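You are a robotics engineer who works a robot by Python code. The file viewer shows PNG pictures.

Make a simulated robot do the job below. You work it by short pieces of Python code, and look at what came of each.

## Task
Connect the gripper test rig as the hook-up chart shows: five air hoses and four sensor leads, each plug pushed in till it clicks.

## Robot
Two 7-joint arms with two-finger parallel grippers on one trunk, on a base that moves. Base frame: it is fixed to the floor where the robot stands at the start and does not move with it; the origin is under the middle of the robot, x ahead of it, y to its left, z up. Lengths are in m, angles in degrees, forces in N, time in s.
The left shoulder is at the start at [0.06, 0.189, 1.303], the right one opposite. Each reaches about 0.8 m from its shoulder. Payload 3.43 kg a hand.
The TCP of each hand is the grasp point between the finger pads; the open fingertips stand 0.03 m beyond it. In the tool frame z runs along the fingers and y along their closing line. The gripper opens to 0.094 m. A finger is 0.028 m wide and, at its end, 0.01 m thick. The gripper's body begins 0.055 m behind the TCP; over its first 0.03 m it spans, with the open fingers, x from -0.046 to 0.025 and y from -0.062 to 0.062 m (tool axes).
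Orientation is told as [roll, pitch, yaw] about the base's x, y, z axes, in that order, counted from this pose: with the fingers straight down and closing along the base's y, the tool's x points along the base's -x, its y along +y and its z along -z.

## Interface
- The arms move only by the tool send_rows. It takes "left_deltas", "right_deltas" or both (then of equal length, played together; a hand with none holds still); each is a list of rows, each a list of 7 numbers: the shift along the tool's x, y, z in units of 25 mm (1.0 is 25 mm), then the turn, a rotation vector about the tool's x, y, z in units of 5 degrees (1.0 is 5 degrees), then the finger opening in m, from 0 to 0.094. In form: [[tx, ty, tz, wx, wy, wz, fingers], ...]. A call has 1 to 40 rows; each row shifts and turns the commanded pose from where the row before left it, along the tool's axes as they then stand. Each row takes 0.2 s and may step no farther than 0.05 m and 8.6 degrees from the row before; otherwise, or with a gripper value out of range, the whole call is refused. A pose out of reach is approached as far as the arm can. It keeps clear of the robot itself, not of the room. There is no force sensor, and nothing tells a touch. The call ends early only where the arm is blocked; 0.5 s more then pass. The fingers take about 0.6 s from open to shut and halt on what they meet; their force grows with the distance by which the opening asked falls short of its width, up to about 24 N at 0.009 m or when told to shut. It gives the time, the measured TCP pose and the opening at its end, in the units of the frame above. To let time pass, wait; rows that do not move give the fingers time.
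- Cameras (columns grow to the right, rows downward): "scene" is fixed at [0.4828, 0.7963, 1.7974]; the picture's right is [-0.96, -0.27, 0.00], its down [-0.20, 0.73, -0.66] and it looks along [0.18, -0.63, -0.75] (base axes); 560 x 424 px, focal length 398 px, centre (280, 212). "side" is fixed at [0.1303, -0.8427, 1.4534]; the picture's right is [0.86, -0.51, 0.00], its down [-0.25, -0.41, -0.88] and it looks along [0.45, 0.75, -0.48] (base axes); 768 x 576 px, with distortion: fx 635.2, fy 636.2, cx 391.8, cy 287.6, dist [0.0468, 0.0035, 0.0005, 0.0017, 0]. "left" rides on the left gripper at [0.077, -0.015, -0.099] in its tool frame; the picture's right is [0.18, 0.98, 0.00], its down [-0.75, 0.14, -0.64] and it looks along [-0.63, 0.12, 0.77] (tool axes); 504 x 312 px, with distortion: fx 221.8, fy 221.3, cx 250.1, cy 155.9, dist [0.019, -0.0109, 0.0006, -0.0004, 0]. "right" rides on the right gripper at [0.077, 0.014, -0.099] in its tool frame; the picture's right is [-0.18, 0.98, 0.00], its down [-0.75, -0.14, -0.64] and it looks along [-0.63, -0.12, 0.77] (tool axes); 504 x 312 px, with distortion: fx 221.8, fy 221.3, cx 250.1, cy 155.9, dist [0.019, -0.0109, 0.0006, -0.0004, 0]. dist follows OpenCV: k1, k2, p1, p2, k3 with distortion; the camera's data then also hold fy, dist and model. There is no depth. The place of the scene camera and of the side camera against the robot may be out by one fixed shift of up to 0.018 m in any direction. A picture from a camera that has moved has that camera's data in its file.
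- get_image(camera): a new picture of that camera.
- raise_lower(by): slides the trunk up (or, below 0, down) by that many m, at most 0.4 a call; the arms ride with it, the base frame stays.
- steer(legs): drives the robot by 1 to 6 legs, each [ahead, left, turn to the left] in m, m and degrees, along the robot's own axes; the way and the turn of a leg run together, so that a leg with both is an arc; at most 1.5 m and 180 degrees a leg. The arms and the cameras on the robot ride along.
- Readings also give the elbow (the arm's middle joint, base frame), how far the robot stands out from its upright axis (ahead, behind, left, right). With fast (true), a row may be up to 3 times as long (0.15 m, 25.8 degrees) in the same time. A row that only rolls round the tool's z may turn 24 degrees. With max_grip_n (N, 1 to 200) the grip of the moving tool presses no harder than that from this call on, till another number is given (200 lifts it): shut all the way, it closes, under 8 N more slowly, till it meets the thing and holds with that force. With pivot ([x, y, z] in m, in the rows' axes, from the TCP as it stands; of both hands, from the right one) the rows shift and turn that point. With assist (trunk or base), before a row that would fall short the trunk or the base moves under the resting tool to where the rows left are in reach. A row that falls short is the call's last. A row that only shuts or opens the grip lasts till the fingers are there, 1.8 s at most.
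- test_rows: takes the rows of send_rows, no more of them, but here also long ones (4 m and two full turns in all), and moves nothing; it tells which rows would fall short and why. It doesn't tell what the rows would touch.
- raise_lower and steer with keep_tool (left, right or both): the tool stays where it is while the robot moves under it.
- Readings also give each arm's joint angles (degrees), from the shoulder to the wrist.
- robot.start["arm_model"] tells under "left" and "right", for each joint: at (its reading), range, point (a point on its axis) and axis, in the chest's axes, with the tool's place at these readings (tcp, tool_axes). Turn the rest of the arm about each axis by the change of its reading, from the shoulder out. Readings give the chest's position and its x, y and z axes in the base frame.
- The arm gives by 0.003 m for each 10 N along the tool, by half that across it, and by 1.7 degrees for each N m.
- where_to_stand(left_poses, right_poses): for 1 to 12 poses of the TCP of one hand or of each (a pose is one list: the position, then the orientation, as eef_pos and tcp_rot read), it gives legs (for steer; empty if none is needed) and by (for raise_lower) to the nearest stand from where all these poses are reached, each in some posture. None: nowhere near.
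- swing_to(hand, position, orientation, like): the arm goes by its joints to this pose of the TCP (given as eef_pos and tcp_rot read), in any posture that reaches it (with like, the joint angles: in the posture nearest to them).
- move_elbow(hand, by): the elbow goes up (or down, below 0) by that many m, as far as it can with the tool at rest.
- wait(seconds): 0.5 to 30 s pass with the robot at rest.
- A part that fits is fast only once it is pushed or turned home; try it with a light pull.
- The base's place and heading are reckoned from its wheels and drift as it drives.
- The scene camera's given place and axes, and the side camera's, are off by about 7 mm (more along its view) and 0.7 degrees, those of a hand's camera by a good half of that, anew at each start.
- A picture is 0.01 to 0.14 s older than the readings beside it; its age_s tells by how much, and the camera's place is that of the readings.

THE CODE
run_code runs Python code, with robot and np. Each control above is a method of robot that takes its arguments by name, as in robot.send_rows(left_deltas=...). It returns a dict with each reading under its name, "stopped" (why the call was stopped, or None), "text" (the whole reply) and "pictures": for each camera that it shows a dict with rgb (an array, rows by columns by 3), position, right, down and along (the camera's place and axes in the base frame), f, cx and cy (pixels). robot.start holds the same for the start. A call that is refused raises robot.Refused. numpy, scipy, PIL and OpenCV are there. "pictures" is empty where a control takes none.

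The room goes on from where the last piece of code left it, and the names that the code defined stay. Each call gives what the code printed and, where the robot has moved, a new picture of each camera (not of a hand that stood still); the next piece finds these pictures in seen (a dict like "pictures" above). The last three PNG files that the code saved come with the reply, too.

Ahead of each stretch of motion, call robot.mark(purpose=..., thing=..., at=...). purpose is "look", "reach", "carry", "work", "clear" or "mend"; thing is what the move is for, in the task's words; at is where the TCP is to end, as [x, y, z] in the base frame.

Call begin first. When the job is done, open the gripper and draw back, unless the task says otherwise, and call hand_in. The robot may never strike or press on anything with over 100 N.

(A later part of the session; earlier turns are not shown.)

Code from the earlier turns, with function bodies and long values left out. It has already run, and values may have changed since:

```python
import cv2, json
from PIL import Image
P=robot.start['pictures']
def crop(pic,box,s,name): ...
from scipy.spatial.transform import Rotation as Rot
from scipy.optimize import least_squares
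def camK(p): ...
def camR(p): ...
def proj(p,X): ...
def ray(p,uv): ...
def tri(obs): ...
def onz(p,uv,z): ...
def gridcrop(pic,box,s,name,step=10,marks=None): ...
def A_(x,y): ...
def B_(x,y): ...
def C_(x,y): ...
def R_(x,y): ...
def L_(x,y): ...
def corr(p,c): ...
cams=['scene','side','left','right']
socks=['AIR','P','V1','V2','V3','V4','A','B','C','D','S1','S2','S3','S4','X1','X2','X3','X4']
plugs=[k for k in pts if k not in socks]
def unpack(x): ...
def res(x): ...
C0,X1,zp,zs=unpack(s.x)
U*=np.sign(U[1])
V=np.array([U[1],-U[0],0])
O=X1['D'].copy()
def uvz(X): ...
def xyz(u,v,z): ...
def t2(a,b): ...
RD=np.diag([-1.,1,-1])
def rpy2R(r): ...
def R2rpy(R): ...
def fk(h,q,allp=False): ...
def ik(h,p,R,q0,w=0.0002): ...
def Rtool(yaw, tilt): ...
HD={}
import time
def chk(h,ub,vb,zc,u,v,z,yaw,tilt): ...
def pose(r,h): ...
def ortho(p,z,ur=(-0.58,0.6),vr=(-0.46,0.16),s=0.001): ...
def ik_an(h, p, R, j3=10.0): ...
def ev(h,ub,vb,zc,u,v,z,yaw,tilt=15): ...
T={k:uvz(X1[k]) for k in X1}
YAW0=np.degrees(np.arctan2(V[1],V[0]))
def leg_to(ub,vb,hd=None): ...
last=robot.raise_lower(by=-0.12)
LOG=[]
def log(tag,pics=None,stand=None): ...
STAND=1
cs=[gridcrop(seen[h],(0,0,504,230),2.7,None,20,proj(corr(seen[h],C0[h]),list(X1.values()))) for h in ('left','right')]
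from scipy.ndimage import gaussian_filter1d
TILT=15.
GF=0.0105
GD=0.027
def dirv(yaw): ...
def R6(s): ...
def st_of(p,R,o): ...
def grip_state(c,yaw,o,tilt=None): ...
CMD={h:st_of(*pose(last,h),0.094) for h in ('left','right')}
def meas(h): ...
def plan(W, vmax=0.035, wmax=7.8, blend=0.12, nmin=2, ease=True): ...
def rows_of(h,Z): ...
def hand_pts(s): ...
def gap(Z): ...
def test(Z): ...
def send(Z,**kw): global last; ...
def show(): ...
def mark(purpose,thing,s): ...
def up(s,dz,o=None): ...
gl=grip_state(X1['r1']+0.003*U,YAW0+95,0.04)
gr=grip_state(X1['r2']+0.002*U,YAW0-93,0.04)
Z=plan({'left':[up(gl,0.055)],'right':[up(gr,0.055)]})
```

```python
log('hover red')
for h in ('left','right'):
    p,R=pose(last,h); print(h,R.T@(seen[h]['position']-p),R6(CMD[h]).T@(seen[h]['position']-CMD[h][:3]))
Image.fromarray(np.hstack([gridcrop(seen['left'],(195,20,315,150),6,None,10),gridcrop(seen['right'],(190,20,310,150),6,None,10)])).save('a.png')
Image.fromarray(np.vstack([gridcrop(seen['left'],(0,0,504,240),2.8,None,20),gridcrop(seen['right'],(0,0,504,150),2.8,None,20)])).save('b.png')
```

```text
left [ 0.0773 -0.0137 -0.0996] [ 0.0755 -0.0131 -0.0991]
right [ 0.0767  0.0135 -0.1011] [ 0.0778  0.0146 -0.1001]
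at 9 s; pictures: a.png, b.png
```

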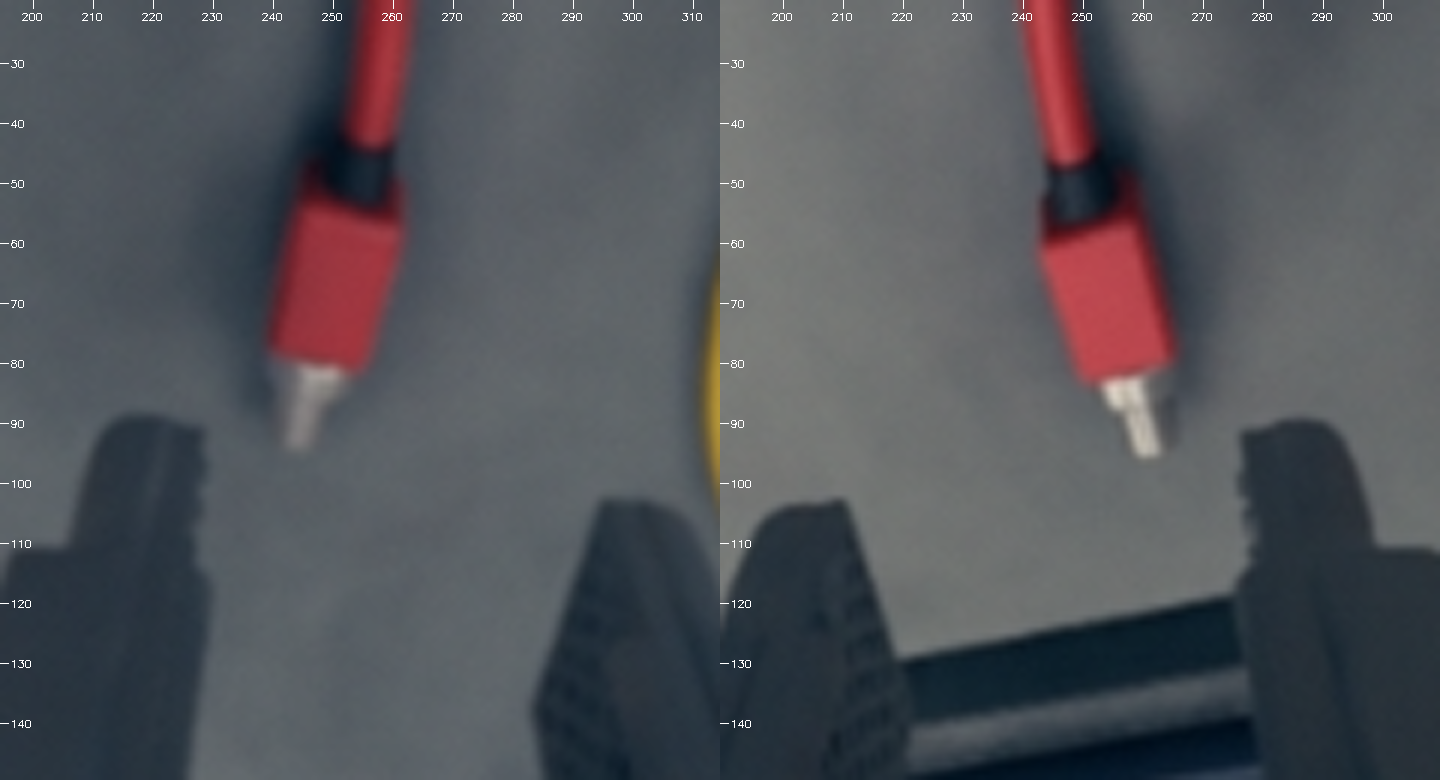

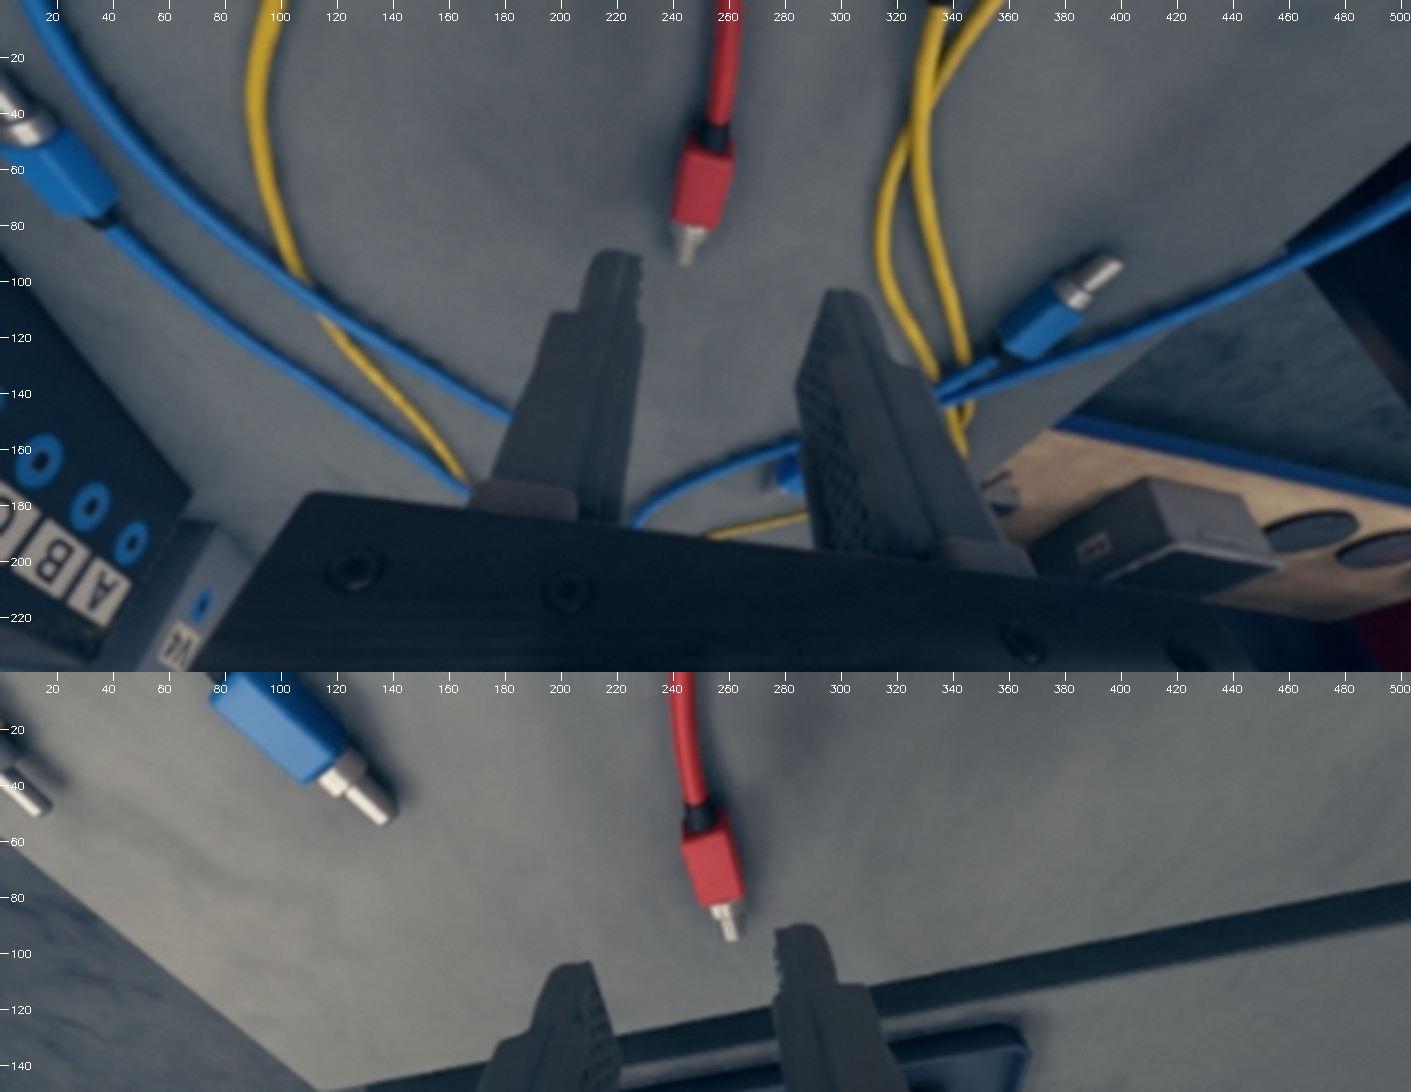

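```python
from scipy.ndimage import gaussian_filter
SS=4
def win_rays(p,box):
    x0,y0,x1,y1=box; K,d=camK(p)
    xs=x0-.5+(np.arange((x1-x0)*SS)+.5)/SS; ys=y0-.5+(np.arange((y1-y0)*SS)+.5)/SS
    xx,yy=np.meshgrid(xs,ys); xd=(xx-K[0,2])/K[0,0]; yd=(yy-K[1,2])/K[1,1]; x,y=xd.copy(),yd.copy()
    for _ in range(6):
        r2=x*x+y*y;k=1+d[0]*r2+d[1]*r2*r2
        x,y=(xd-2*d[2]*x*y-d[3]*(r2+2*x*x))/k,(yd-d[2]*(r2+2*y*y)-2*d[3]*x*y)/k
    return (np.stack([x,y,np.ones_like(x)],-1).reshape(-1,3)@camR(p)).astype(np.float32),xx.shape
def hit_box(o,D,lo,hi):
    with np.errstate(divide='ignore',invalid='ignore'):
        t1=(np.float32(lo)-o)/D;t2=(np.float32(hi)-o)/D
    tn=np.minimum(t1,t2);tf=np.maximum(t1,t2); a=np.maximum(np.maximum(tn[:,0],tn[:,1]),tn[:,2]);b=np.minimum(np.minimum(tf[:,0],tf[:,1]),tf[:,2])
    return np.where((a<b)&(a>0),a,np.inf),np.where(tn[:,0]==a,0,np.where(tn[:,1]==a,1,2))
def hit_cyl(o,D,xa,xb,r):
    A=D[:,1]**2+D[:,2]**2;B=o[1]*D[:,1]+o[2]*D[:,2];C=o[1]**2+o[2]**2-r*r;q=B*B-A*C;sq=np.sqrt(np.maximum(q,0))
    c1=(-B-sq)/A;c2=(-B+sq)/A
    with np.errstate(divide='ignore',invalid='ignore'):
        s1=(xa-o[0])/D[:,0];s2=(xb-o[0])/D[:,0]
    sn=np.minimum(s1,s2);sf=np.maximum(s1,s2);a=np.maximum(c1,sn);b=np.minimum(c2,sf)
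    lat=np.clip((o[1]*D[:,2]-o[2]*D[:,1])/np.sqrt(A)/r,-1,1)
    return np.where((q>0)&(a<b),a,np.inf),lat,sn>c1
DIM={'h':dict(L=.024,W=.014,H=.014,rc=.006,lc=.005,rp=.0035,lp=.013,rb=.0045,lb=.006),'y':dict(L=.024,W=.015,H=.015,rc=.0055,lc=.005,rp=.003,lp=.013,rb=.0035,lb=.006)}
def kind(k): return 'y' if k[0]=='y' else 'h'
def Rplug(yaw,pitch=0,roll=0): return Rot.from_euler('ZYX',[yaw,-pitch,roll],degrees=True).as_matrix()
def down(a,shp,sig):
    a=a.reshape(shp).astype(np.float32); a=cv2.resize(a,(shp[1]//2,shp[0]//2),interpolation=cv2.INTER_AREA); a=cv2.GaussianBlur(a,(0,0),max(sig*2,.05),borderType=cv2.BORDER_REPLICATE)
    return cv2.resize(a,(shp[1]//SS,shp[0]//SS),interpolation=cv2.INTER_AREA)
def basis(cam,D,shp,c,Rp,d,sig,occ=None):
    o=(Rp.T@(cam-c)).astype(np.float32); Dl=D@Rp.astype(np.float32); L=d['L']/2
    tb,ax=hit_box(o,Dl,[-L,-d['W']/2,-d['H']/2],[L,d['W']/2,d['H']/2])
    tc,lc,cc=hit_cyl(o,Dl,L,L+d['lc'],d['rc']); tp,lp,cp=hit_cyl(o,Dl,L,L+d['lc']+d['lp'],d['rp']); tk,lk,_=hit_cyl(o,Dl,-L-d['lb'],-L,d['rb']); tw,lw,_=hit_cyl(o,Dl,-L-.03,-L,d['rb']-.001)
    Tt=np.stack([tb,tc,tp,tk,tw]+([occ] if occ is not None else [])); w=Tt.argmin(0); w[~np.isfinite(Tt.min(0))]=-1
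    Bs=[(w==0)&(ax==j) for j in range(3)]
    for m,l,cap in((w==1,lc,cc),(w==2,lp,cp)):
        Bs+=[m&cap]; m=m&~cap; Bs+=[m*np.maximum(0,1-np.abs(l-a)*1.5) for a in(-1,-1/3,1/3,1)]
    Bs+=[w==3,w==4,(w==4)*lw]
    if occ is not None: Bs+=[w==5]
    Bs=[down(b,shp,sig) for b in Bs]; bg=down(w<0,shp,sig); sil=down((w>=0)&(w<5),shp,sig)
    h_,w_=bg.shape; yy,xx=np.mgrid[-1:1:h_*1j,-1:1:w_*1j]; sc=np.sqrt(sil.sum())/20
    g1=cv2.GaussianBlur(sil,(0,0),2*sc+.3); g2=cv2.GaussianBlur(sil,(0,0),5*sc+.3)
    Bs+=[bg,bg*xx,bg*yy,bg*g1,bg*g2]+[bg*g*sc*3 for g in np.gradient(g1)]+[bg*g*sc*8 for g in np.gradient(g2)]
    return np.stack([b.ravel() for b in Bs],1)
def hull_pts(c,Rp,d,back=0.004):
    L=d['L']/2; return np.array([[x,y*d['W']/2,z*d['H']/2] for x in(-L,L) for y in(-1,1) for z in(-1,1)]+[[x,y*r,z*r] for x,r in((L+d['lc']+d['lp'],d['rp']),(-L-back,d['rb'])) for y in(-1,1) for z in(-1,1)])@Rp.T+c
class View:
    def __init__(s,p,c,Rp,d,margin=3,sig=0.8,occf=None):
        s.p=p; uv=proj(p,hull_pts(c,Rp,d)); H_,W_=p['rgb'].shape[:2]; m=margin+2
        s.box=(max(int(uv[:,0].min()-m),0),max(int(uv[:,1].min()-m),0),min(int(uv[:,0].max()+m+2),W_),min(int(uv[:,1].max()+m+2),H_))
        x0,y0,x1,y1=s.box; s.D,s.shp=win_rays(p,s.box); s.im=p['rgb'][y0:y1,x0:x1].astype(np.float32); s.sig=sig
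        M=np.zeros((y1-y0,x1-x0),np.uint8); cv2.fillConvexPoly(M,cv2.convexHull(np.round(uv-[x0,y0]).astype(np.int32)),1)
        s.M=cv2.dilate(M,cv2.getStructuringElement(cv2.MORPH_ELLIPSE,(2*margin+1,)*2)).ravel()>0; s.Y=s.im.reshape(-1,3)[s.M]
        s.occ=None if occf is None else occf(np.array(p['position']),s.D)
    def res(s,c,Rp,d,sig=None,full=False):
        B=basis(np.array(s.p['position']),s.D,s.shp,c,Rp,d,sig or s.sig,s.occ).astype(float); A=B[s.M]
        co=np.linalg.solve(A.T@A+0.003*np.eye(A.shape[1]),A.T@s.Y)
        if full: return (B@co).reshape(s.im.shape)*s.M.reshape(*s.im.shape[:2],1)
        return (A@co-s.Y).ravel()
def gn(f,x,steps,it=8,tol=0.04):
    x=np.array(x,float); steps=np.array(steps,float); r=f(x); H=None
    for _ in range(it):
        J=np.stack([(f(x+e)-f(x-e))/2 for e in np.diag(steps)],1); w=1/np.sqrt(1+(r/12)**2); H=(J*w[:,None]).T@J
        dx=-np.linalg.solve(H+1e-3*np.eye(len(x)),J.T@(w*r)); c0=np.sqrt(1+(r/12)**2).sum(); best=None
        for a in (1.8,1,.4):
            r2=f(x+a*dx*steps); c=np.sqrt(1+(r2/12)**2).sum()
            if c<c0: c0=c;best=(a,r2)
        if best is None: break
        x=x+best[0]*dx*steps; r=best[1]
        if np.abs(best[0]*dx).max()<tol: break
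    return x,r,H
def vis(v,c,Rp,d,H=260,sig=None):
    a=np.clip(v.res(c,Rp,d,sig,True),0,255).astype(np.uint8); s=H/v.im.shape[0]
    return np.hstack([cv2.resize(b,(int(b.shape[1]*s),H),interpolation=cv2.INTER_CUBIC) for b in (v.im.astype(np.uint8),a)])
def mosaic(ims,name,W=1400):
    rows=[];cur=[]
    for i in ims:
        i=i[:,:W]
        if cur and sum(a.shape[1] for a in cur)+i.shape[1]>W: rows.append(cur);cur=[]
        cur.append(i)
    rows.append(cur); out=[]
    for r in rows:
        h=max(a.shape[0] for a in r); a=np.hstack([np.pad(b,((0,h-b.shape[0]),(0,0),(0,0))) for b in r]); out.append(np.pad(a,((0,4),(0,W-a.shape[1]),(0,0))))
    Image.fromarray(np.vstack(out)).save(name)
def colness(im,col):
    im=im.astype(float); r,g,b=im[...,0],im[...,1],im[...,2]
    return {'r':r-np.maximum(g,b),'b':b-r-12,'y':np.minimum(r,g*1.25)-b}[col]
def fit_flat(p,k,c,yaw,d=None,sig=0.8,coarse=True,occf=None):
    d=d or DIM[kind(k)]; c=np.array(c,float); px=np.linalg.norm(c-p['position'])/p['f']
    for sg,mg in (((2.0,6),(sig,3)) if coarse else ((sig,3),)):
        v=View(p,c,Rplug(yaw),d,mg,sg,occf)
        if sg>1.5:
            im=cv2.GaussianBlur(v.im,(0,0),1.8); v.Y=im.reshape(-1,3)[v.M]
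        x,r,H=gn(lambda x:v.res(np.r_[x[:2],c[2]],Rplug(x[2]),d),[c[0],c[1],yaw],[.3*px,.3*px,1.2],6); c=np.r_[x[:2],c[2]]; yaw=x[2]
    return c,yaw,float(np.sqrt((r**2).mean())),v
t0=time.time(); ims=[]; F={}
for i,h,k in [(2,'left','r1'),(2,'right','r2'),(1,'left','r1'),(1,'right','r1'),(1,'right','r2'),(0,'side','r2'),(2,'left','b3b'),(1,'right','b4b'),(1,'right','y2b'),(1,'left','y1b'),(0,'side','y3b')]:
    p=corr(LOG[i]['pics'][h],C0[h]); c,y,e,v=fit_flat(p,k,X1[k]+(0.002*U if i else 0),YAW0+HD[k]); F[i,h,k]=(p,c,y); print(i,h,k,uvz(c),round(y-YAW0,1),round(e,1)); ims.append(vis(v,c,Rplug(y),DIM[kind(k)],200))
mosaic(ims,'a.png'); print(time.time()-t0)
```

```text
2 left r1 [-0.1312 -0.2234  0.8715] 94.8 15.7
2 right r2 [-0.4624 -0.2184  0.8722] -85.3 17.1
1 left r1 [-0.1294 -0.2261  0.8715] 92.0 6.7
1 right r1 [-0.1342 -0.2263  0.8715] 92.7 6.3
1 right r2 [-0.4618 -0.2152  0.8722] -88.9 6.9
0 side r2 [-0.4693 -0.2169  0.8722] -88.3 9.0
2 left b3b [-0.1196 -0.354   0.8726] -89.9 17.6
1 right b4b [-0.4018 -0.3035  0.8722] -75.7 8.3
1 right y2b [-0.2092 -0.2614  0.8722] -76.9 8.5
1 left y1b [-0.2975 -0.152   0.8717] -79.6 6.8
0 side y3b [-0.3844 -0.3797  0.8725] -92.2 8.7
14.897778511047363
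at 9 s; pictures: a.png
```

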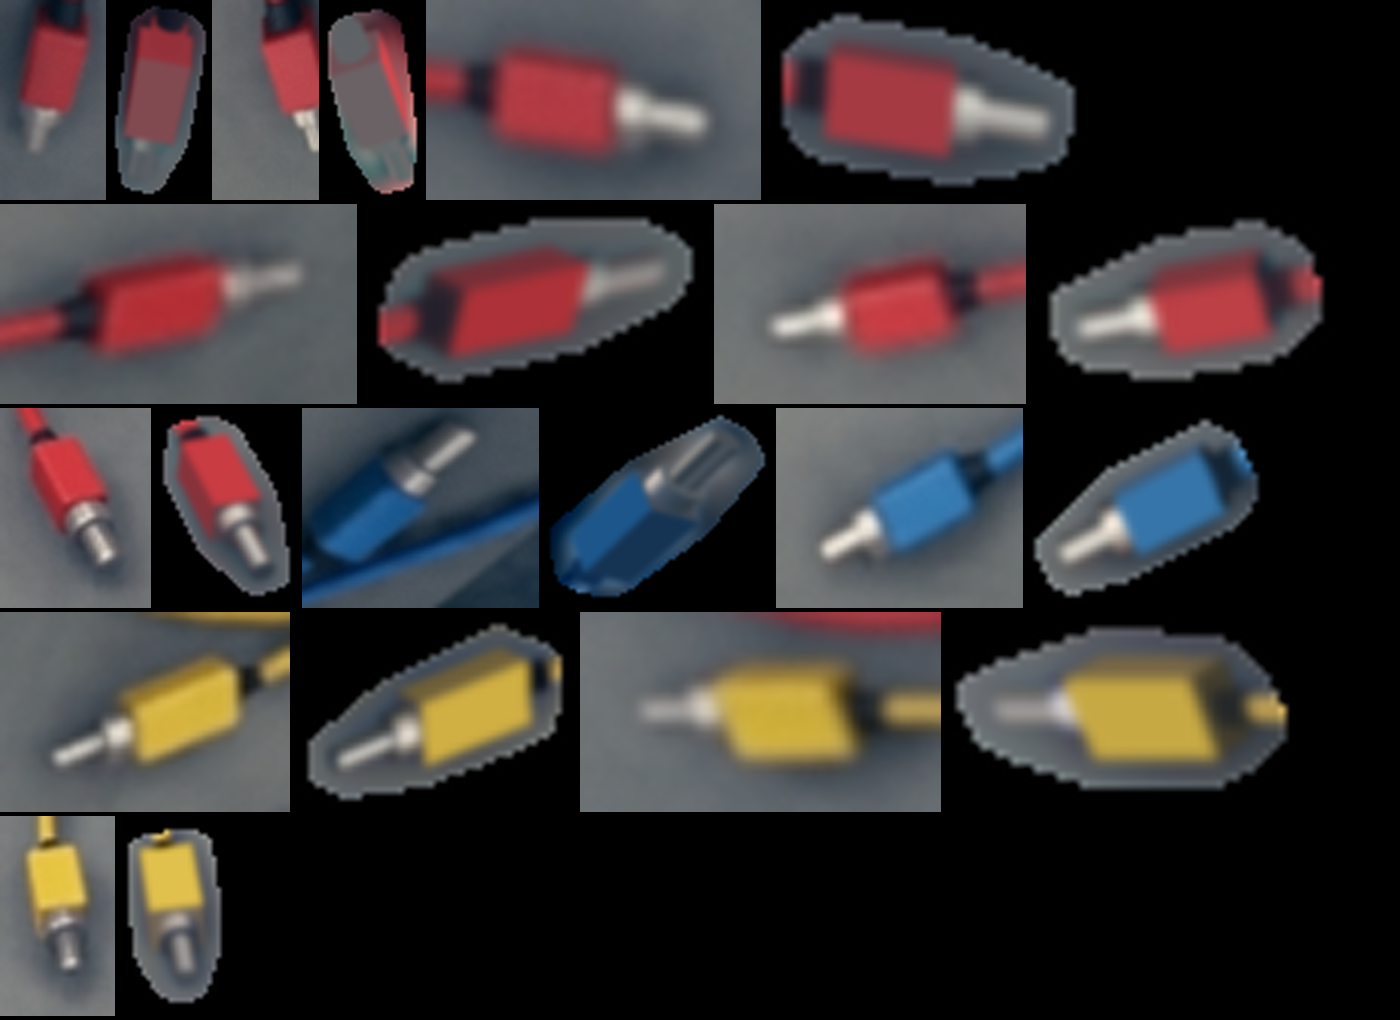

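```python
def coarse(p,k,c,yaw,rad=0.012,yaws=(0,)):
    d=DIM[kind(k)]; px=np.linalg.norm(c-p['position'])/p['f']; n=int(rad/px)+2; best=None
    C=np.clip(colness(p['rgb'],k[0]),0,70).astype(np.float32); Cp=np.pad(C,n)
    for dy in yaws:
        v=View(p,c,Rplug(yaw+dy),d,3); B=basis(np.array(p['position']),v.D,v.shp,c,Rplug(yaw+dy),d,0.8); Tm=(B[:,:3].sum(1)+B[:,14]).reshape(v.im.shape[:2]).astype(np.float32)
        x0,y0,x1,y1=v.box; m=cv2.matchTemplate(Cp[y0:y1+2*n,x0:x1+2*n],Tm,cv2.TM_CCOEFF_NORMED); j,i=np.unravel_index(m.argmax(),m.shape)
        if best is None or m.max()>best[0]: best=(m.max(),onz(p,proj(p,c)[0]+[i-n,j-n],c[2]),yaw+dy)
    return best[1],best[2]
def fit_flat(p,k,c,yaw,sig=None,rad=0.012,yaws=(-10,0,10),occf=None):
    d=DIM[kind(k)]; c=np.array(c,float); px=np.linalg.norm(c-p['position'])/p['f']; sig=sig or 0.9
    if rad: c,yaw=coarse(p,k,c,yaw,rad,yaws)
    for _ in range(2):
        v=View(p,c,Rplug(yaw),d,3,sig,occf)
        x,r,H=gn(lambda x:v.res(np.r_[x[:2],c[2]],Rplug(x[2]),d),[c[0],c[1],yaw],[.3*px,.3*px,1.2],5); mv=np.linalg.norm(x[:2]-c[:2])/px; c=np.r_[x[:2],c[2]]; yaw=x[2]
        if mv<0.8: break
    return c,yaw,float(np.sqrt((r**2).mean())),v
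t0=time.time(); ims=[]
for i,h,k in [(2,'left','r1'),(2,'right','r2'),(1,'left','r1'),(1,'right','r1'),(0,'side','r2'),(2,'left','b3b'),(1,'right','b4b'),(2,'right','b4b'),(1,'right','y2b'),(1,'left','y1b'),(0,'side','y3b'),(0,'side','y1b')]:
    p=corr(LOG[i]['pics'][h],C0[h]); c,y,e,v=fit_flat(p,k,X1[k],YAW0+HD[k]); d=DIM[kind(k)]; px=np.linalg.norm(c-p['position'])/p['f']
    ks=['L','W','H','rc','lc','rp','lp','lb']
    def f(x):
        dd=dict(d,**dict(zip(ks,x[4:]))); return np.r_[v.res(np.r_[x[:2],c[2]],Rplug(x[2]),dd,x[3]),(x[4:]-[d[a] for a in ks])/0.002*12]
    x,r,H=gn(f,[c[0],c[1],y,0.9]+[d[a] for a in ks],[.3*px,.3*px,1.2,.1]+[.3*px]*8,6)
    print(i,h,k,uvz(np.r_[x[:2],c[2]]),round(x[2]-YAW0,1),'sig %.2f'%x[3],(x[4:]*1000).round(1),round(e,1),round(np.sqrt((r**2).mean()),1)); ims.append(vis(v,np.r_[x[:2],c[2]],Rplug(x[2]),dict(d,**dict(zip(ks,x[4:]))),200,x[3]))
mosaic(ims,'a.png'); print(time.time()-t0)
```

```text
2 left r1 [-0.1397 -0.2219  0.8715] 95.2 sig 1.79 [21.  13.4 10.2  7.   2.9  2.9 14.8  7.1] 9.6 4.9
2 right r2 [-0.4558 -0.2076  0.8722] -90.4 sig 1.32 [21.9 12.1 13.4  6.9  3.9  0.9 14.9  7.1] 13.3 7.2
1 left r1 [-0.1292 -0.226   0.8715] 91.9 sig 1.12 [22.9 13.1 13.3  5.1  4.8  3.7 11.9  6.1] 6.4 3.8
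1 right r1 [-0.1334 -0.2257  0.8715] 92.8 sig 1.04 [22.3 13.2 10.6  6.1  4.   3.9 12.6  7.2] 6.0 4.0
0 side r2 [-0.4685 -0.2167  0.8722] -87.9 sig 0.88 [22.3 13.  12.4  5.3  6.4  3.3 11.9  5.9] 8.6 6.5
2 left b3b [-0.1229 -0.3425  0.8726] -93.2 sig 1.44 [23.8 13.  11.4  5.5  6.1  4.2 11.3  5.7] 10.3 7.0
1 right b4b [-0.4019 -0.3026  0.8722] -75.0 sig 0.94 [22.7 12.1  9.4  6.9  4.8  4.  11.2  6.8] 7.9 4.4
2 right b4b [-0.3971 -0.2952  0.8722] -72.6 sig 1.41 [21.  12.3 11.6  6.4  5.8  4.6 10.   6. ] 16.1 8.9
1 right y2b [-0.2083 -0.2607  0.8722] -76.5 sig 0.82 [22.6 13.7 12.   3.6  6.1  2.2 11.7  6.5] 8.2 5.4
1 left y1b [-0.2979 -0.1509  0.8717] -79.5 sig 1.07 [22.7 13.9 11.2  4.5  6.8  1.2 11.4  6.4] 6.9 4.6
0 side y3b [-0.3844 -0.3794  0.8725] -91.6 sig 0.72 [23.1 13.2 14.8  5.2  4.9  3.1 13.   6.8] 8.6 7.2
0 side y1b [-0.307  -0.1535  0.8717] -77.9 sig 0.79 [22.8 13.3 12.4  5.1  5.9  1.8 11.7  6.1] 10.5 7.7
42.05205464363098
at 9 s; pictures: a.png
```

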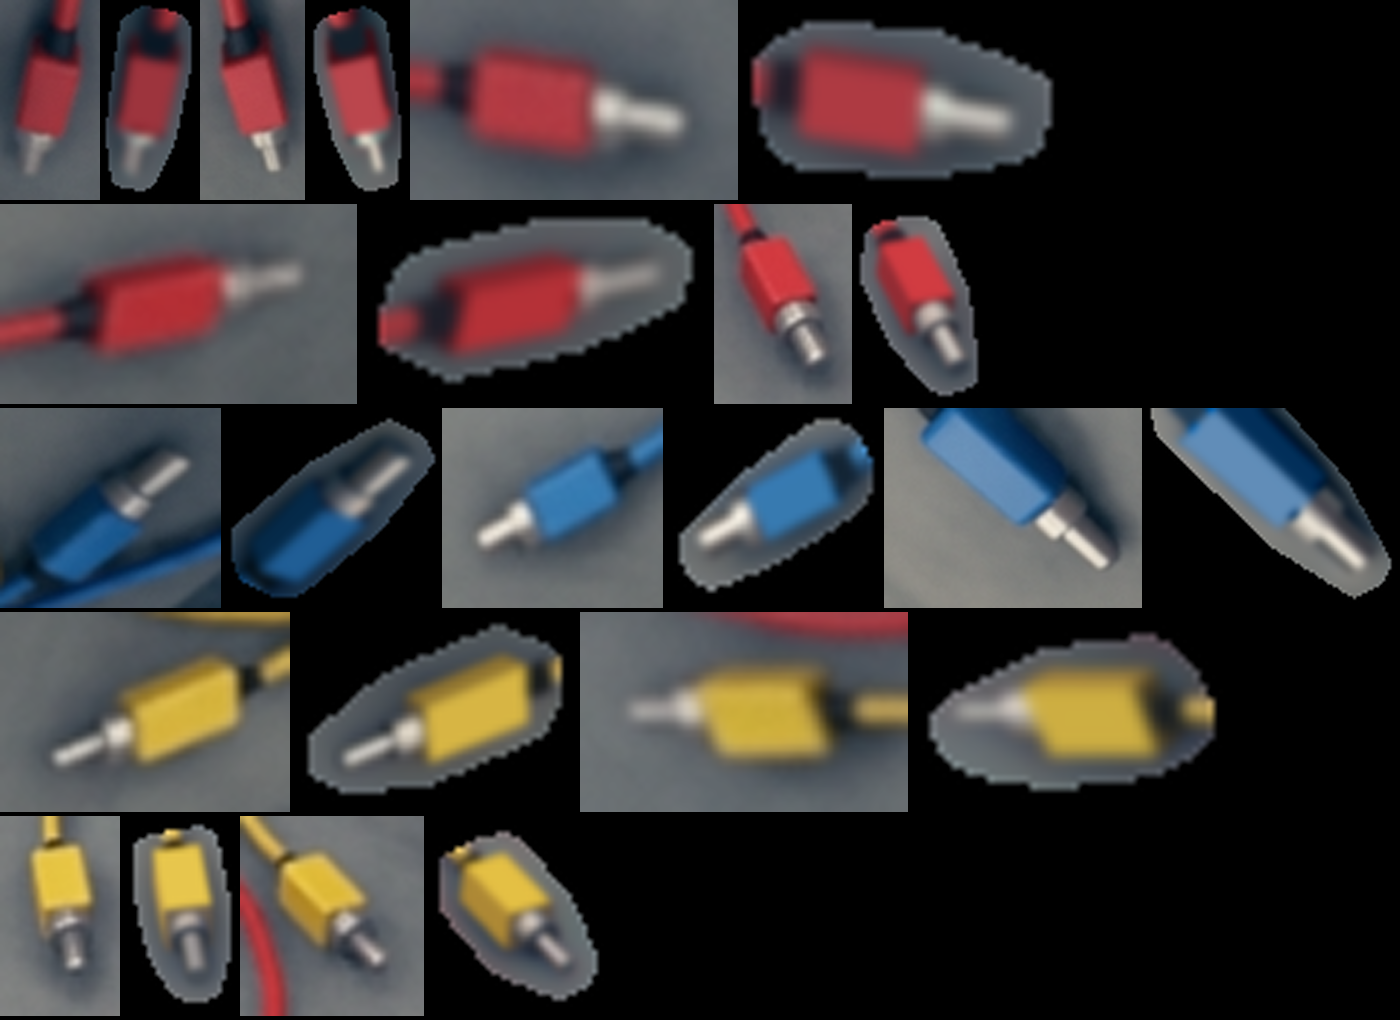

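```python
DIM={'h':dict(L=.022,W=.0125,H=.0125,rc=.0055,lc=.005,rp=.0035,lp=.012,rb=.0045,lb=.0065),'y':dict(L=.022,W=.013,H=.013,rc=.005,lc=.005,rp=.0027,lp=.012,rb=.0035,lb=.0065)}
SIG={'left':1.25,'right':1.05,'side':0.8,'scene':0.8}
def scol(k): return 'r' if k in('AIR','P') else ('y' if k[0] in 'SX' else 'b')
RO=0.0095; RI=0.0035
def ring_basis(cam,D,shp,c,n,ro,ri,sig,occ=None):
    t=((c-cam)@n)/(D@n.astype(np.float32)); Pp=cam.astype(np.float32)+D*t[:,None]-c.astype(np.float32); r=np.sqrt((Pp**2).sum(1))
    Bs=[r<ri,(r>=ri)&(r<ro),r>=ro]; Bs=[down(b,shp,sig) for b in Bs]; h_,w_=Bs[0].shape; yy,xx=np.mgrid[-1:1:h_*1j,-1:1:w_*1j]
    return np.stack([b.ravel() for b in Bs+[Bs[2]*xx,Bs[2]*yy]],1).astype(float)
def fit_ring(p,k,c,Uv,Vv,sig,rad=0.008,mask=None,free=False,pic=False):
    c=np.array(c,float); cam=np.array(p['position']); px=np.linalg.norm(c-cam)/p['f']; Z_=np.array([0,0,1.]); H_,W_=p['rgb'].shape[:2]
    def setup(c):
        a=np.linspace(0,2*np.pi,24); uv=proj(p,c+(RO+0.0028)*(np.outer(np.cos(a),Uv)+np.outer(np.sin(a),Z_)))
        box=(max(int(uv[:,0].min()-3),0),max(int(uv[:,1].min()-3),0),min(int(uv[:,0].max()+5),W_),min(int(uv[:,1].max()+5),H_)); D,shp=win_rays(p,box)
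        M=np.zeros((box[3]-box[1],box[2]-box[0]),np.uint8); cv2.fillConvexPoly(M,np.round((uv-box[:2])*16).astype(np.int32),1,8,4)
        if mask is not None: M=M&mask[box[1]:box[3],box[0]:box[2]]
        return box,D,shp,M.ravel()>0
    if rad:
        box,D,shp,M=setup(c); n=int(rad/px)+1; x0,y0,x1,y1=box
        C=colness(p['rgb'],scol(k)) if k[0]!='X' else p['rgb'][...,1].astype(float)
        Tm=ring_basis(cam,D,shp,c,Vv,RO,RI,sig)[:,1].reshape(y1-y0,x1-x0).astype(np.float32)
        m=cv2.matchTemplate(np.pad(C.astype(np.float32),n,mode='edge')[y0:y1+2*n,x0:x1+2*n],Tm,cv2.TM_CCOEFF_NORMED); j,i=np.unravel_index(m.argmax(),m.shape)
        o,v=ray(p,proj(p,c)[0]+[i-n,j-n]); c=o+v*((c-o)@Vv)/(v@Vv)
    for _ in range(2):
        box,D,shp,M=setup(c); im=p['rgb'][box[1]:box[3],box[0]:box[2]].astype(float); Y=im.reshape(-1,3)[M]
        def f(x,full=False):
            B=ring_basis(cam,D,shp,c+x[0]*Uv+x[1]*Z_,Vv,*(x[2:5] if free else (RO,RI,sig))); A=B[M]; co=np.linalg.solve(A.T@A+1e-3*np.eye(5),A.T@Y)
            return (B@co*M[:,None]).reshape(im.shape) if full else (A@co-Y).ravel()
        x,r,H=gn(f,[0,0]+([RO,RI,sig] if free else []),[.3*px,.4*px]+([.3*px,.3*px,.1] if free else []),6)
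        pc=np.hstack([cv2.resize(np.clip(b,0,255).astype(np.uint8),None,fx=6,fy=6,interpolation=cv2.INTER_CUBIC) for b in(im,f(x,True))])
        c=c+x[0]*Uv+x[1]*Z_
    return c,float(np.sqrt((r**2).mean())),pc,x
OBS=[] # (log index, camera, name, uv, sigma_px, heading or None)
ims=[]; t0=time.time()
SV={(0,'side'):['A','B','C','D','S1','S2','S3','S4','X1','X2','X3','X4'],(0,'scene'):socks[1:],(0,'left'):['X4','X3','X2'],(1,'left'):['S4','S3','S2','S1','D','C','B','V1','P'],(1,'right'):['S1','D','C'],(2,'left'):['A','B','C','V4']}
for (i,h),ks in SV.items():
    p=corr(LOG[i]['pics'][h],C0[h])
    for k in ks:
        fr=(i,h,k) in[(2,'left','C'),(2,'left','B'),(0,'side','X4'),(0,'side','X3'),(1,'left','S3')]
        c,e,pc,x=fit_ring(p,k,X1[k],U,V,SIG[h],rad=0.012 if i else 0,free=fr); OBS.append((i,h,k,proj(p,c)[0],0.2,None)); ims.append(pc)
        if fr: print(i,h,k,uvz(c),x,e)
mosaic(ims,'a.png'); ims=[]
PV={(0,'side'):[k for k in plugs if k not in('b4a','y3a')],(0,'scene'):[k for k in plugs if k not in('y3b',)],(0,'left'):['y2b','y3a','b3b','y1b','b2b','b2a','y2a','y1a'],(0,'right'):['y3b','b4b','r1','y2b','y1b','b2b','y3a','y2a','b1a'],
(1,'left'):['r1','y1b','b2b','b1b','b2a','y2a','y1a','b1a'],(1,'right'):['b4b','r2','y2b','r1','b2b','b1b'],(2,'left'):['r1','b3b','b1b'],(2,'right'):['r2','b4b']}
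for (i,h),ks in PV.items():
    p=corr(LOG[i]['pics'][h],C0[h])
    for k in ks:
        c,y,e,v=fit_flat(p,k,X1[k],YAW0+HD[k],SIG[h],rad=0.014 if i else 0.005); OBS.append((i,h,k,proj(p,c)[0],0.3 if e<10 else 0.6,y)); ims.append(vis(v,c,Rplug(y),DIM[kind(k)],90))
mosaic(ims,'b.png'); print(time.time()-t0)
```

```text
0 side X3 [-0.3396 -0.0003  0.9069] [-0.     -0.      0.0105  0.0035  0.4993] 4.921123673748486
0 side X4 [-0.3794 -0.0002  0.9069] [-0.     -0.      0.0105  0.0035  0.5363] 5.4870997462609665
1 left S3 [-0.1161 -0.0003  0.9088] [0.0001 0.     0.0109 0.0032 1.0463] 3.7882505159943864
2 left B [ 0.068  -0.0002  0.9073] [0.     0.     0.0106 0.0038 1.0957] 2.7336123188138557
2 left C [ 0.0293 -0.0002  0.9075] [-0.     -0.      0.0106  0.0039  1.1258] 2.8794441704480063
31.48024082183838
at 9 s; pictures: a.png, b.png
```

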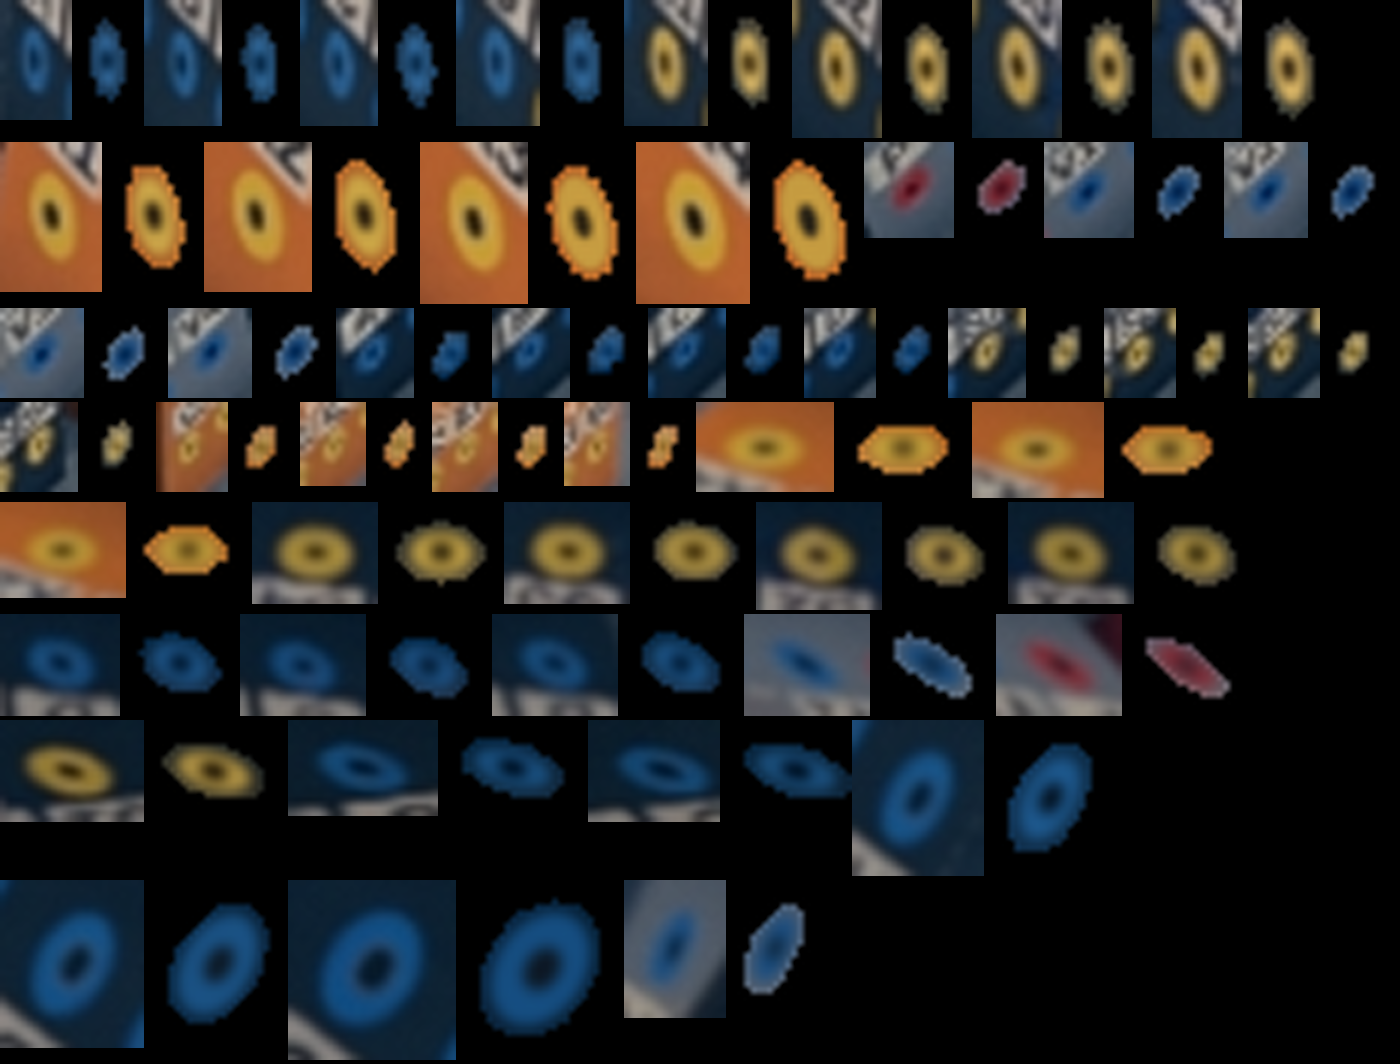

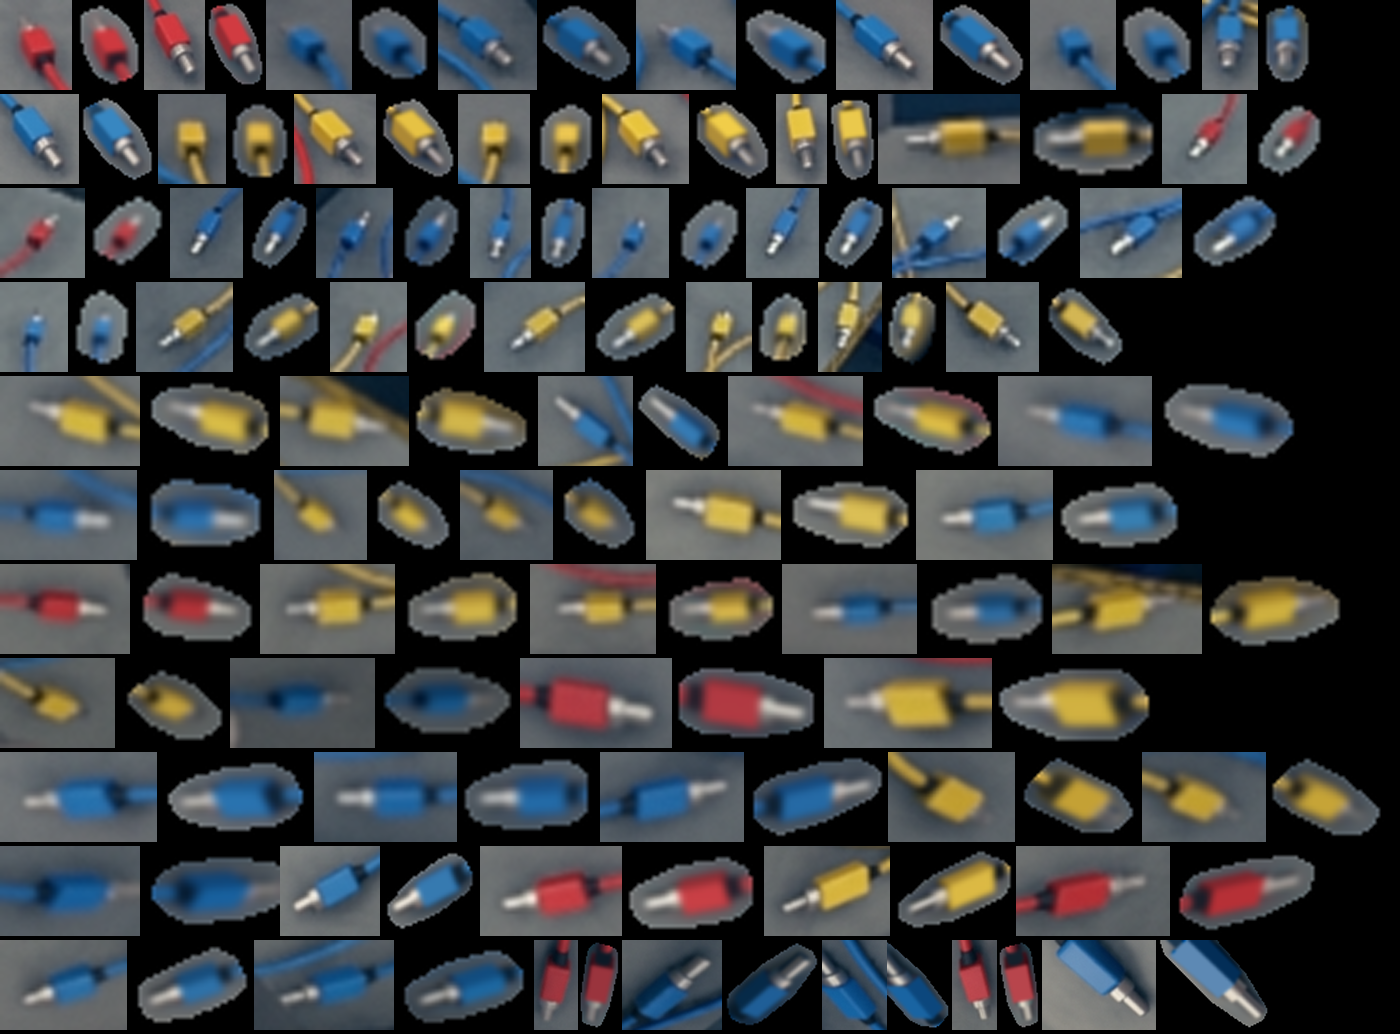

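```python
RO=0.0105; RI=0.0037; SIG.update(left=1.15,right=1.0,side=0.6)
MNT={}
for h in('left','right'):
    ts=[];Rs=[]
    for L in LOG:
        p,R=pose(L['r'],h); ts.append(R.T@(L['pics'][h]['position']-p)); Rs.append(camR(L['pics'][h])@R)
    MNT[h]=[np.mean(ts,0),Rot.from_matrix(Rs).mean().as_matrix()]
MNT['left'][0]=np.array([.0771,-.0145,-.0995]);MNT['right'][0]=np.array([.0771,.0143,-.0995])
def toolcam(h,c):
    p=dict(P[h]); p['position']=MNT[h][0]; p['right'],p['down'],p['along']=MNT[h][1]; return corr(p,c)
FOBS=[('left',1,-1,.0398,(228.5,90.5)),('left',1,1,.0398,(295,102.5)),('left',-1,1,.0398,(283.3,137.5)),('right',1,1,.0398,(276.5,91)),('right',1,-1,.0398,(210.5,102.5)),('right',-1,-1,.0398,(221.8,138)),
('left',1,-1,.094,(182.2,83.1)),('left',-1,-1,.094,(182.9,122)),('left',1,1,.094,(336.4,109.6)),('left',-1,1,.094,(320.1,142.9)),('right',1,-1,.0944,(170.1,110.1)),('right',-1,-1,.0944,(185.7,142.4)),('right',1,1,.0944,(321,84.7)),('right',-1,1,.0944,(321,123.1))]
class Pm:
    def __init__(s): s.i={};s.x=[];s.sc=[]
    def add(s,k,v,sc):
        v=np.atleast_1d(np.array(v,float)); s.i[k]=slice(len(s.x),len(s.x)+len(v)); s.x+=list(v); s.sc+=list(np.broadcast_to(sc,v.shape))
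SOL={('cam',c):C0[c].copy() for c in cams}
for s_ in(0,1): SOL['stand',s_]=np.array([O[0],O[1],np.radians(YAW0)])
for k in socks: SOL['pt',k]=np.array([0,T[k][0],0])
for k in plugs: SOL['pt',k]=np.array([T[k][1],T[k][0],0])
SOL['z']=np.array([0.872,0.907]); SOL['fing']=np.array([.014,0,.03,0])
def Rz(a): return np.array([[np.cos(a),-np.sin(a),0],[np.sin(a),np.cos(a),0],[0,0,1]])
def mp(g,k): return g('pt',k)+[0,0,g('z')[1 if k in socks else 0]]
def BA(fing=True,verbose=True):
    pm=Pm(); imgs=sorted({(o[0],o[1]) for o in OBS}); used={o[2] for o in OBS}
    for ih in imgs:
        if ih[1] in('left','right'): SOL.setdefault(('img',)+ih,np.zeros(6))
    for k,v in SOL.items():
        if k[0]=='pt' and k[1] not in used: continue
        pm.add(k,v,1e-3)
    G={ih:[o for o in OBS if (o[0],o[1])==ih] for ih in imgs}
    def f(x,rep=False):
        def g(*k): k=k if len(k)>1 else k[0]; return x[pm.i[k]]
        r=[]
        for (i,h),os_ in G.items():
            c=g('cam',h); st=g('stand',LOG[i]['stand'] if h in('left','right') else 0)
            if h in('left','right'): e=g('img',i,h); c=c+e; r+=[e[:3]/0.0005,e[3:]/0.0015]
            X=np.array([mp(g,o[2]) for o in os_])@Rz(st[2]).T+[st[0],st[1],0]
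            e=(proj(corr(LOG[i]['pics'][h],c),X)-np.array([o[3] for o in os_])); 
            if rep: print(i,h,' '.join('%s %.1f,%.1f'%(o[2],*a) for o,a in zip(os_,e) if np.abs(a).max()>2.2*o[4]),'rms %.2f'%np.sqrt((e**2).mean()))
            e=(e/np.array([o[4] for o in os_])[:,None]).ravel(); r.append(e/(1+(e/2.5)**2)**.25)
        for c in cams:
            s=(0.009,0.007) if c in('scene','side') else (0.003,0.0045); r+=[g('cam',c)[:3]/s[0],g('cam',c)[3:]/s[1]]
        for k in used:
            q=g('pt',k)
            r.append(np.array([q[0]/0.00015,q[2]/0.0001]) if k in socks else q[2:]/(0.003 if k[:2] in('b3','b4') else 0.0005))
        r.append(g('pt','D')[1:2]/1e-5)
        for grp in(['P','V1','V2','V3','V4'],socks[6:14],socks[14:]): r.append(np.array([(g('pt',a)[1]-g('pt',b)[1]-0.04)/0.0001 for a,b in zip(grp,grp[1:])]))
        fg=g('fing'); r.append((fg-[.014,0,.03,0])/[.001,.001,.001,.0007])
        for k in pm.i:
            if k[0]=='stand' and k[1]>0: r.append((g(*k)-g('stand',k[1]-1))/[.02,.02,.02])
        if fing:
            tc={h:toolcam(h,g('cam',h)) for h in('left','right')}
            e=np.concatenate([proj(tc[h],[sx*fg[0]+fg[3],sy*(o/2+fg[1]),fg[2]])[0]-uv for h,sx,sy,o,uv in FOBS]); r.append(e/0.8)
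            if rep: print('fing',e.round(1))
        return np.concatenate(r)
    s=least_squares(f,pm.x,x_scale=pm.sc,max_nfev=15); cov=np.linalg.pinv(s.jac.T@s.jac); sd=np.sqrt(np.diag(cov))
    for k,sl in pm.i.items(): SOL[k]=s.x[sl].copy()
    if verbose:
        f(s.x,True); print('cost',s.cost,len(s.fun))
        for c in cams: print(c,(SOL['cam',c][:3]*1000).round(1),np.degrees(SOL['cam',c][3:]).round(2),'sd',(sd[pm.i['cam',c]][:3]*1000).round(1))
        print('z',SOL['z'],sd[pm.i['z']],'fing',SOL['fing'])
        for k in pm.i:
            if k[0]=='stand': print(k,SOL[k][:2],np.degrees(SOL[k][2]).round(2),sd[pm.i[k]])
t0=time.time(); BA(False); BA(True); print(time.time()-t0)
for k in SOL:
    if k[0]=='img': print(k,(SOL[k][:3]*1000).round(1),np.degrees(SOL[k][3:]).round(2))
```

```text
0 left  rms 0.13
0 right  rms 0.13
0 scene b2a -0.2,1.1 rms 0.19
0 side  rms 0.13
1 left  rms 0.09
1 right  rms 0.08
2 left  rms 0.05
2 right  rms 0.19
cost 32.23713343858732 363
scene [ 5.1  2.6 -8.4] [ 0.08  0.49 -0.25] sd [3.2 3.1 2.4]
side [-2.6  9.7  2.9] [ 0.32  0.28 -0.02] sd [2.2 2.2 1.8]
left [-4.9  2.1  3.8] [ 0.3  0.2 -0.1] sd [0.6 1.5 1.3]
right [2.3 2.  2.8] [0.11 0.22 0.28] sd [0.9 1.6 1.3]
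z [0.8659 0.9043] [0.002  0.0019] fing [ 0.014 -0.     0.03   0.   ]
('stand', 0) [ 0.8818 -0.0894] -18.99 [0.0011 0.0014 0.0022]
('stand', 1) [ 0.8824 -0.0879] -18.96 [0.0007 0.0008 0.0021]
0 left  rms 0.13
0 right  rms 0.13
0 scene b2a -0.2,1.1 rms 0.19
0 side  rms 0.13
1 left  rms 0.10
1 right  rms 0.08
2 left  rms 0.05
2 right  rms 0.28
fing [ 0.1  0.3  0.3 -0.1 -0.1 -0.  -0.2  0.9 -0.1  0.5 -0.1 -0.4  0.6 -0.3  0.4  0.1 -0.4 -0.2 -0.4  0.1 -0.2 -0.3 -0.3  0.6  0.9 -0.6 -0.1 -0.3]
cost 37.31493347711796 391
scene [ 5.1  2.5 -8.4] [ 0.08  0.49 -0.23] sd [3.2 2.9 2.2]
side [-2.2  9.5  2.7] [ 0.32  0.31 -0.03] sd [2.  1.6 1.7]
left [-4.6  2.3  4. ] [ 0.29  0.21 -0.09] sd [0.3 0.8 0.8]
right [2.6 2.8 2.1] [0.06 0.26 0.31] sd [0.4 0.8 0.8]
z [0.866  0.9044] [0.0012 0.0012] fing [0.0137 0.0011 0.0301 0.0003]
('stand', 0) [ 0.8818 -0.0892] -18.97 [0.0011 0.0012 0.002 ]
('stand', 1) [ 0.8824 -0.0877] -18.95 [0.0006 0.0007 0.0018]
12.701297760009766
('img', 0, 'left') [0.  0.1 0.1] [ 0.03 -0.03 -0.04]
('img', 0, 'right') [-0.1  0.1 -0.2] [ 0.03 -0.01 -0.01]
('img', 1, 'left') [-0.1 -0.1 -0.3] [-0.03  0.06  0.  ]
('img', 1, 'right') [ 0.1 -0.1  0.2] [-0.05  0.04  0.06]
('img', 2, 'left') [-0.3  0.2  0. ] [0.03 0.01 0.04]
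('img', 2, 'right') [ 0.  -0.1  0.3] [ 0.01 -0.   -0.02]
at 9 s; pictures: none, as the robot has not moved
```

```python
def set_frame():
    global O,U,V,YAW0,ZP,ZS
    st=SOL['stand',STAND]; O=np.array([st[0],st[1],0]); V=Rz(st[2])[:,0]; U=Rz(st[2])[:,1]; YAW0=np.degrees(st[2]); ZP,ZS=SOL['z']
def W_(k):
    q=SOL['pt',k]; return xyz(q[1],q[0],q[2]+(ZS if k in socks else ZP))
def cam(h,i=-1): return corr(LOG[i]['pics'][h],SOL['cam',h])
set_frame(); GD=0.0277
def locate(h,k,c=None,yaw=None,i=-1,**kw):
    p=cam(h,i); c=W_(k) if c is None else c; yaw=YAW0+HD[k] if yaw is None else yaw
    c,y,e,v=fit_flat(p,k,c,yaw,SIG[h],**kw); print(h,k,uvz(c),'head %.1f'%(y-YAW0),'rms %.1f'%e); return c,y,vis(v,c,Rplug(y),DIM[kind(k)],300)
cl,yl,i1=locate('left','r1'); cr,yr,i2=locate('right','r2'); mosaic([i1,i2],'a.png')
print(uvz(W_('r1')),uvz(W_('r2')))
for k in socks: print(k,SOL['pt',k].round(4),end='; ')
gl=grip_state(cl,yl,0.034); gr=grip_state(cr,yr,0.034)
Z=plan({'left':[up(gl,0.02),gl],'right':[up(gr,0.02),gr]},vmax=0.018); test(Z)
```

```text
left r1 [-0.1339 -0.2283  0.8658] head 95.1 rms 5.8
right r2 [-0.4662 -0.2157  0.8659] head -90.5 rms 9.5
[-0.1334 -0.2279  0.8658] [-0.4662 -0.2158  0.8659]
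AIR [0.     0.4671 0.    ]; P [0.     0.3746 0.    ]; V1 [0.     0.3346 0.    ]; V2 [0.     0.2946 0.    ]; V3 [ 0.      0.2546 -0.    ]; V4 [0.     0.2146 0.    ]; A [-0.    0.12 -0.  ]; B [-0.    0.08 -0.  ]; C [-0.0001  0.04   -0.    ]; D [-0.  0. -0.]; S1 [-0.   -0.04  0.  ]; S2 [-0.   -0.08  0.  ]; S3 [ 0.   -0.12 -0.  ]; S4 [ 0.   -0.16 -0.  ]; X1 [-0.     -0.2596  0.    ]; X2 [ 0.     -0.2996  0.    ]; X3 [-0.     -0.3396  0.    ]; X4 [ 0.     -0.3796  0.    ]; rows 5 gap 0.034 every row is in reach
at 9 s; pictures: scene, side, a.png
```

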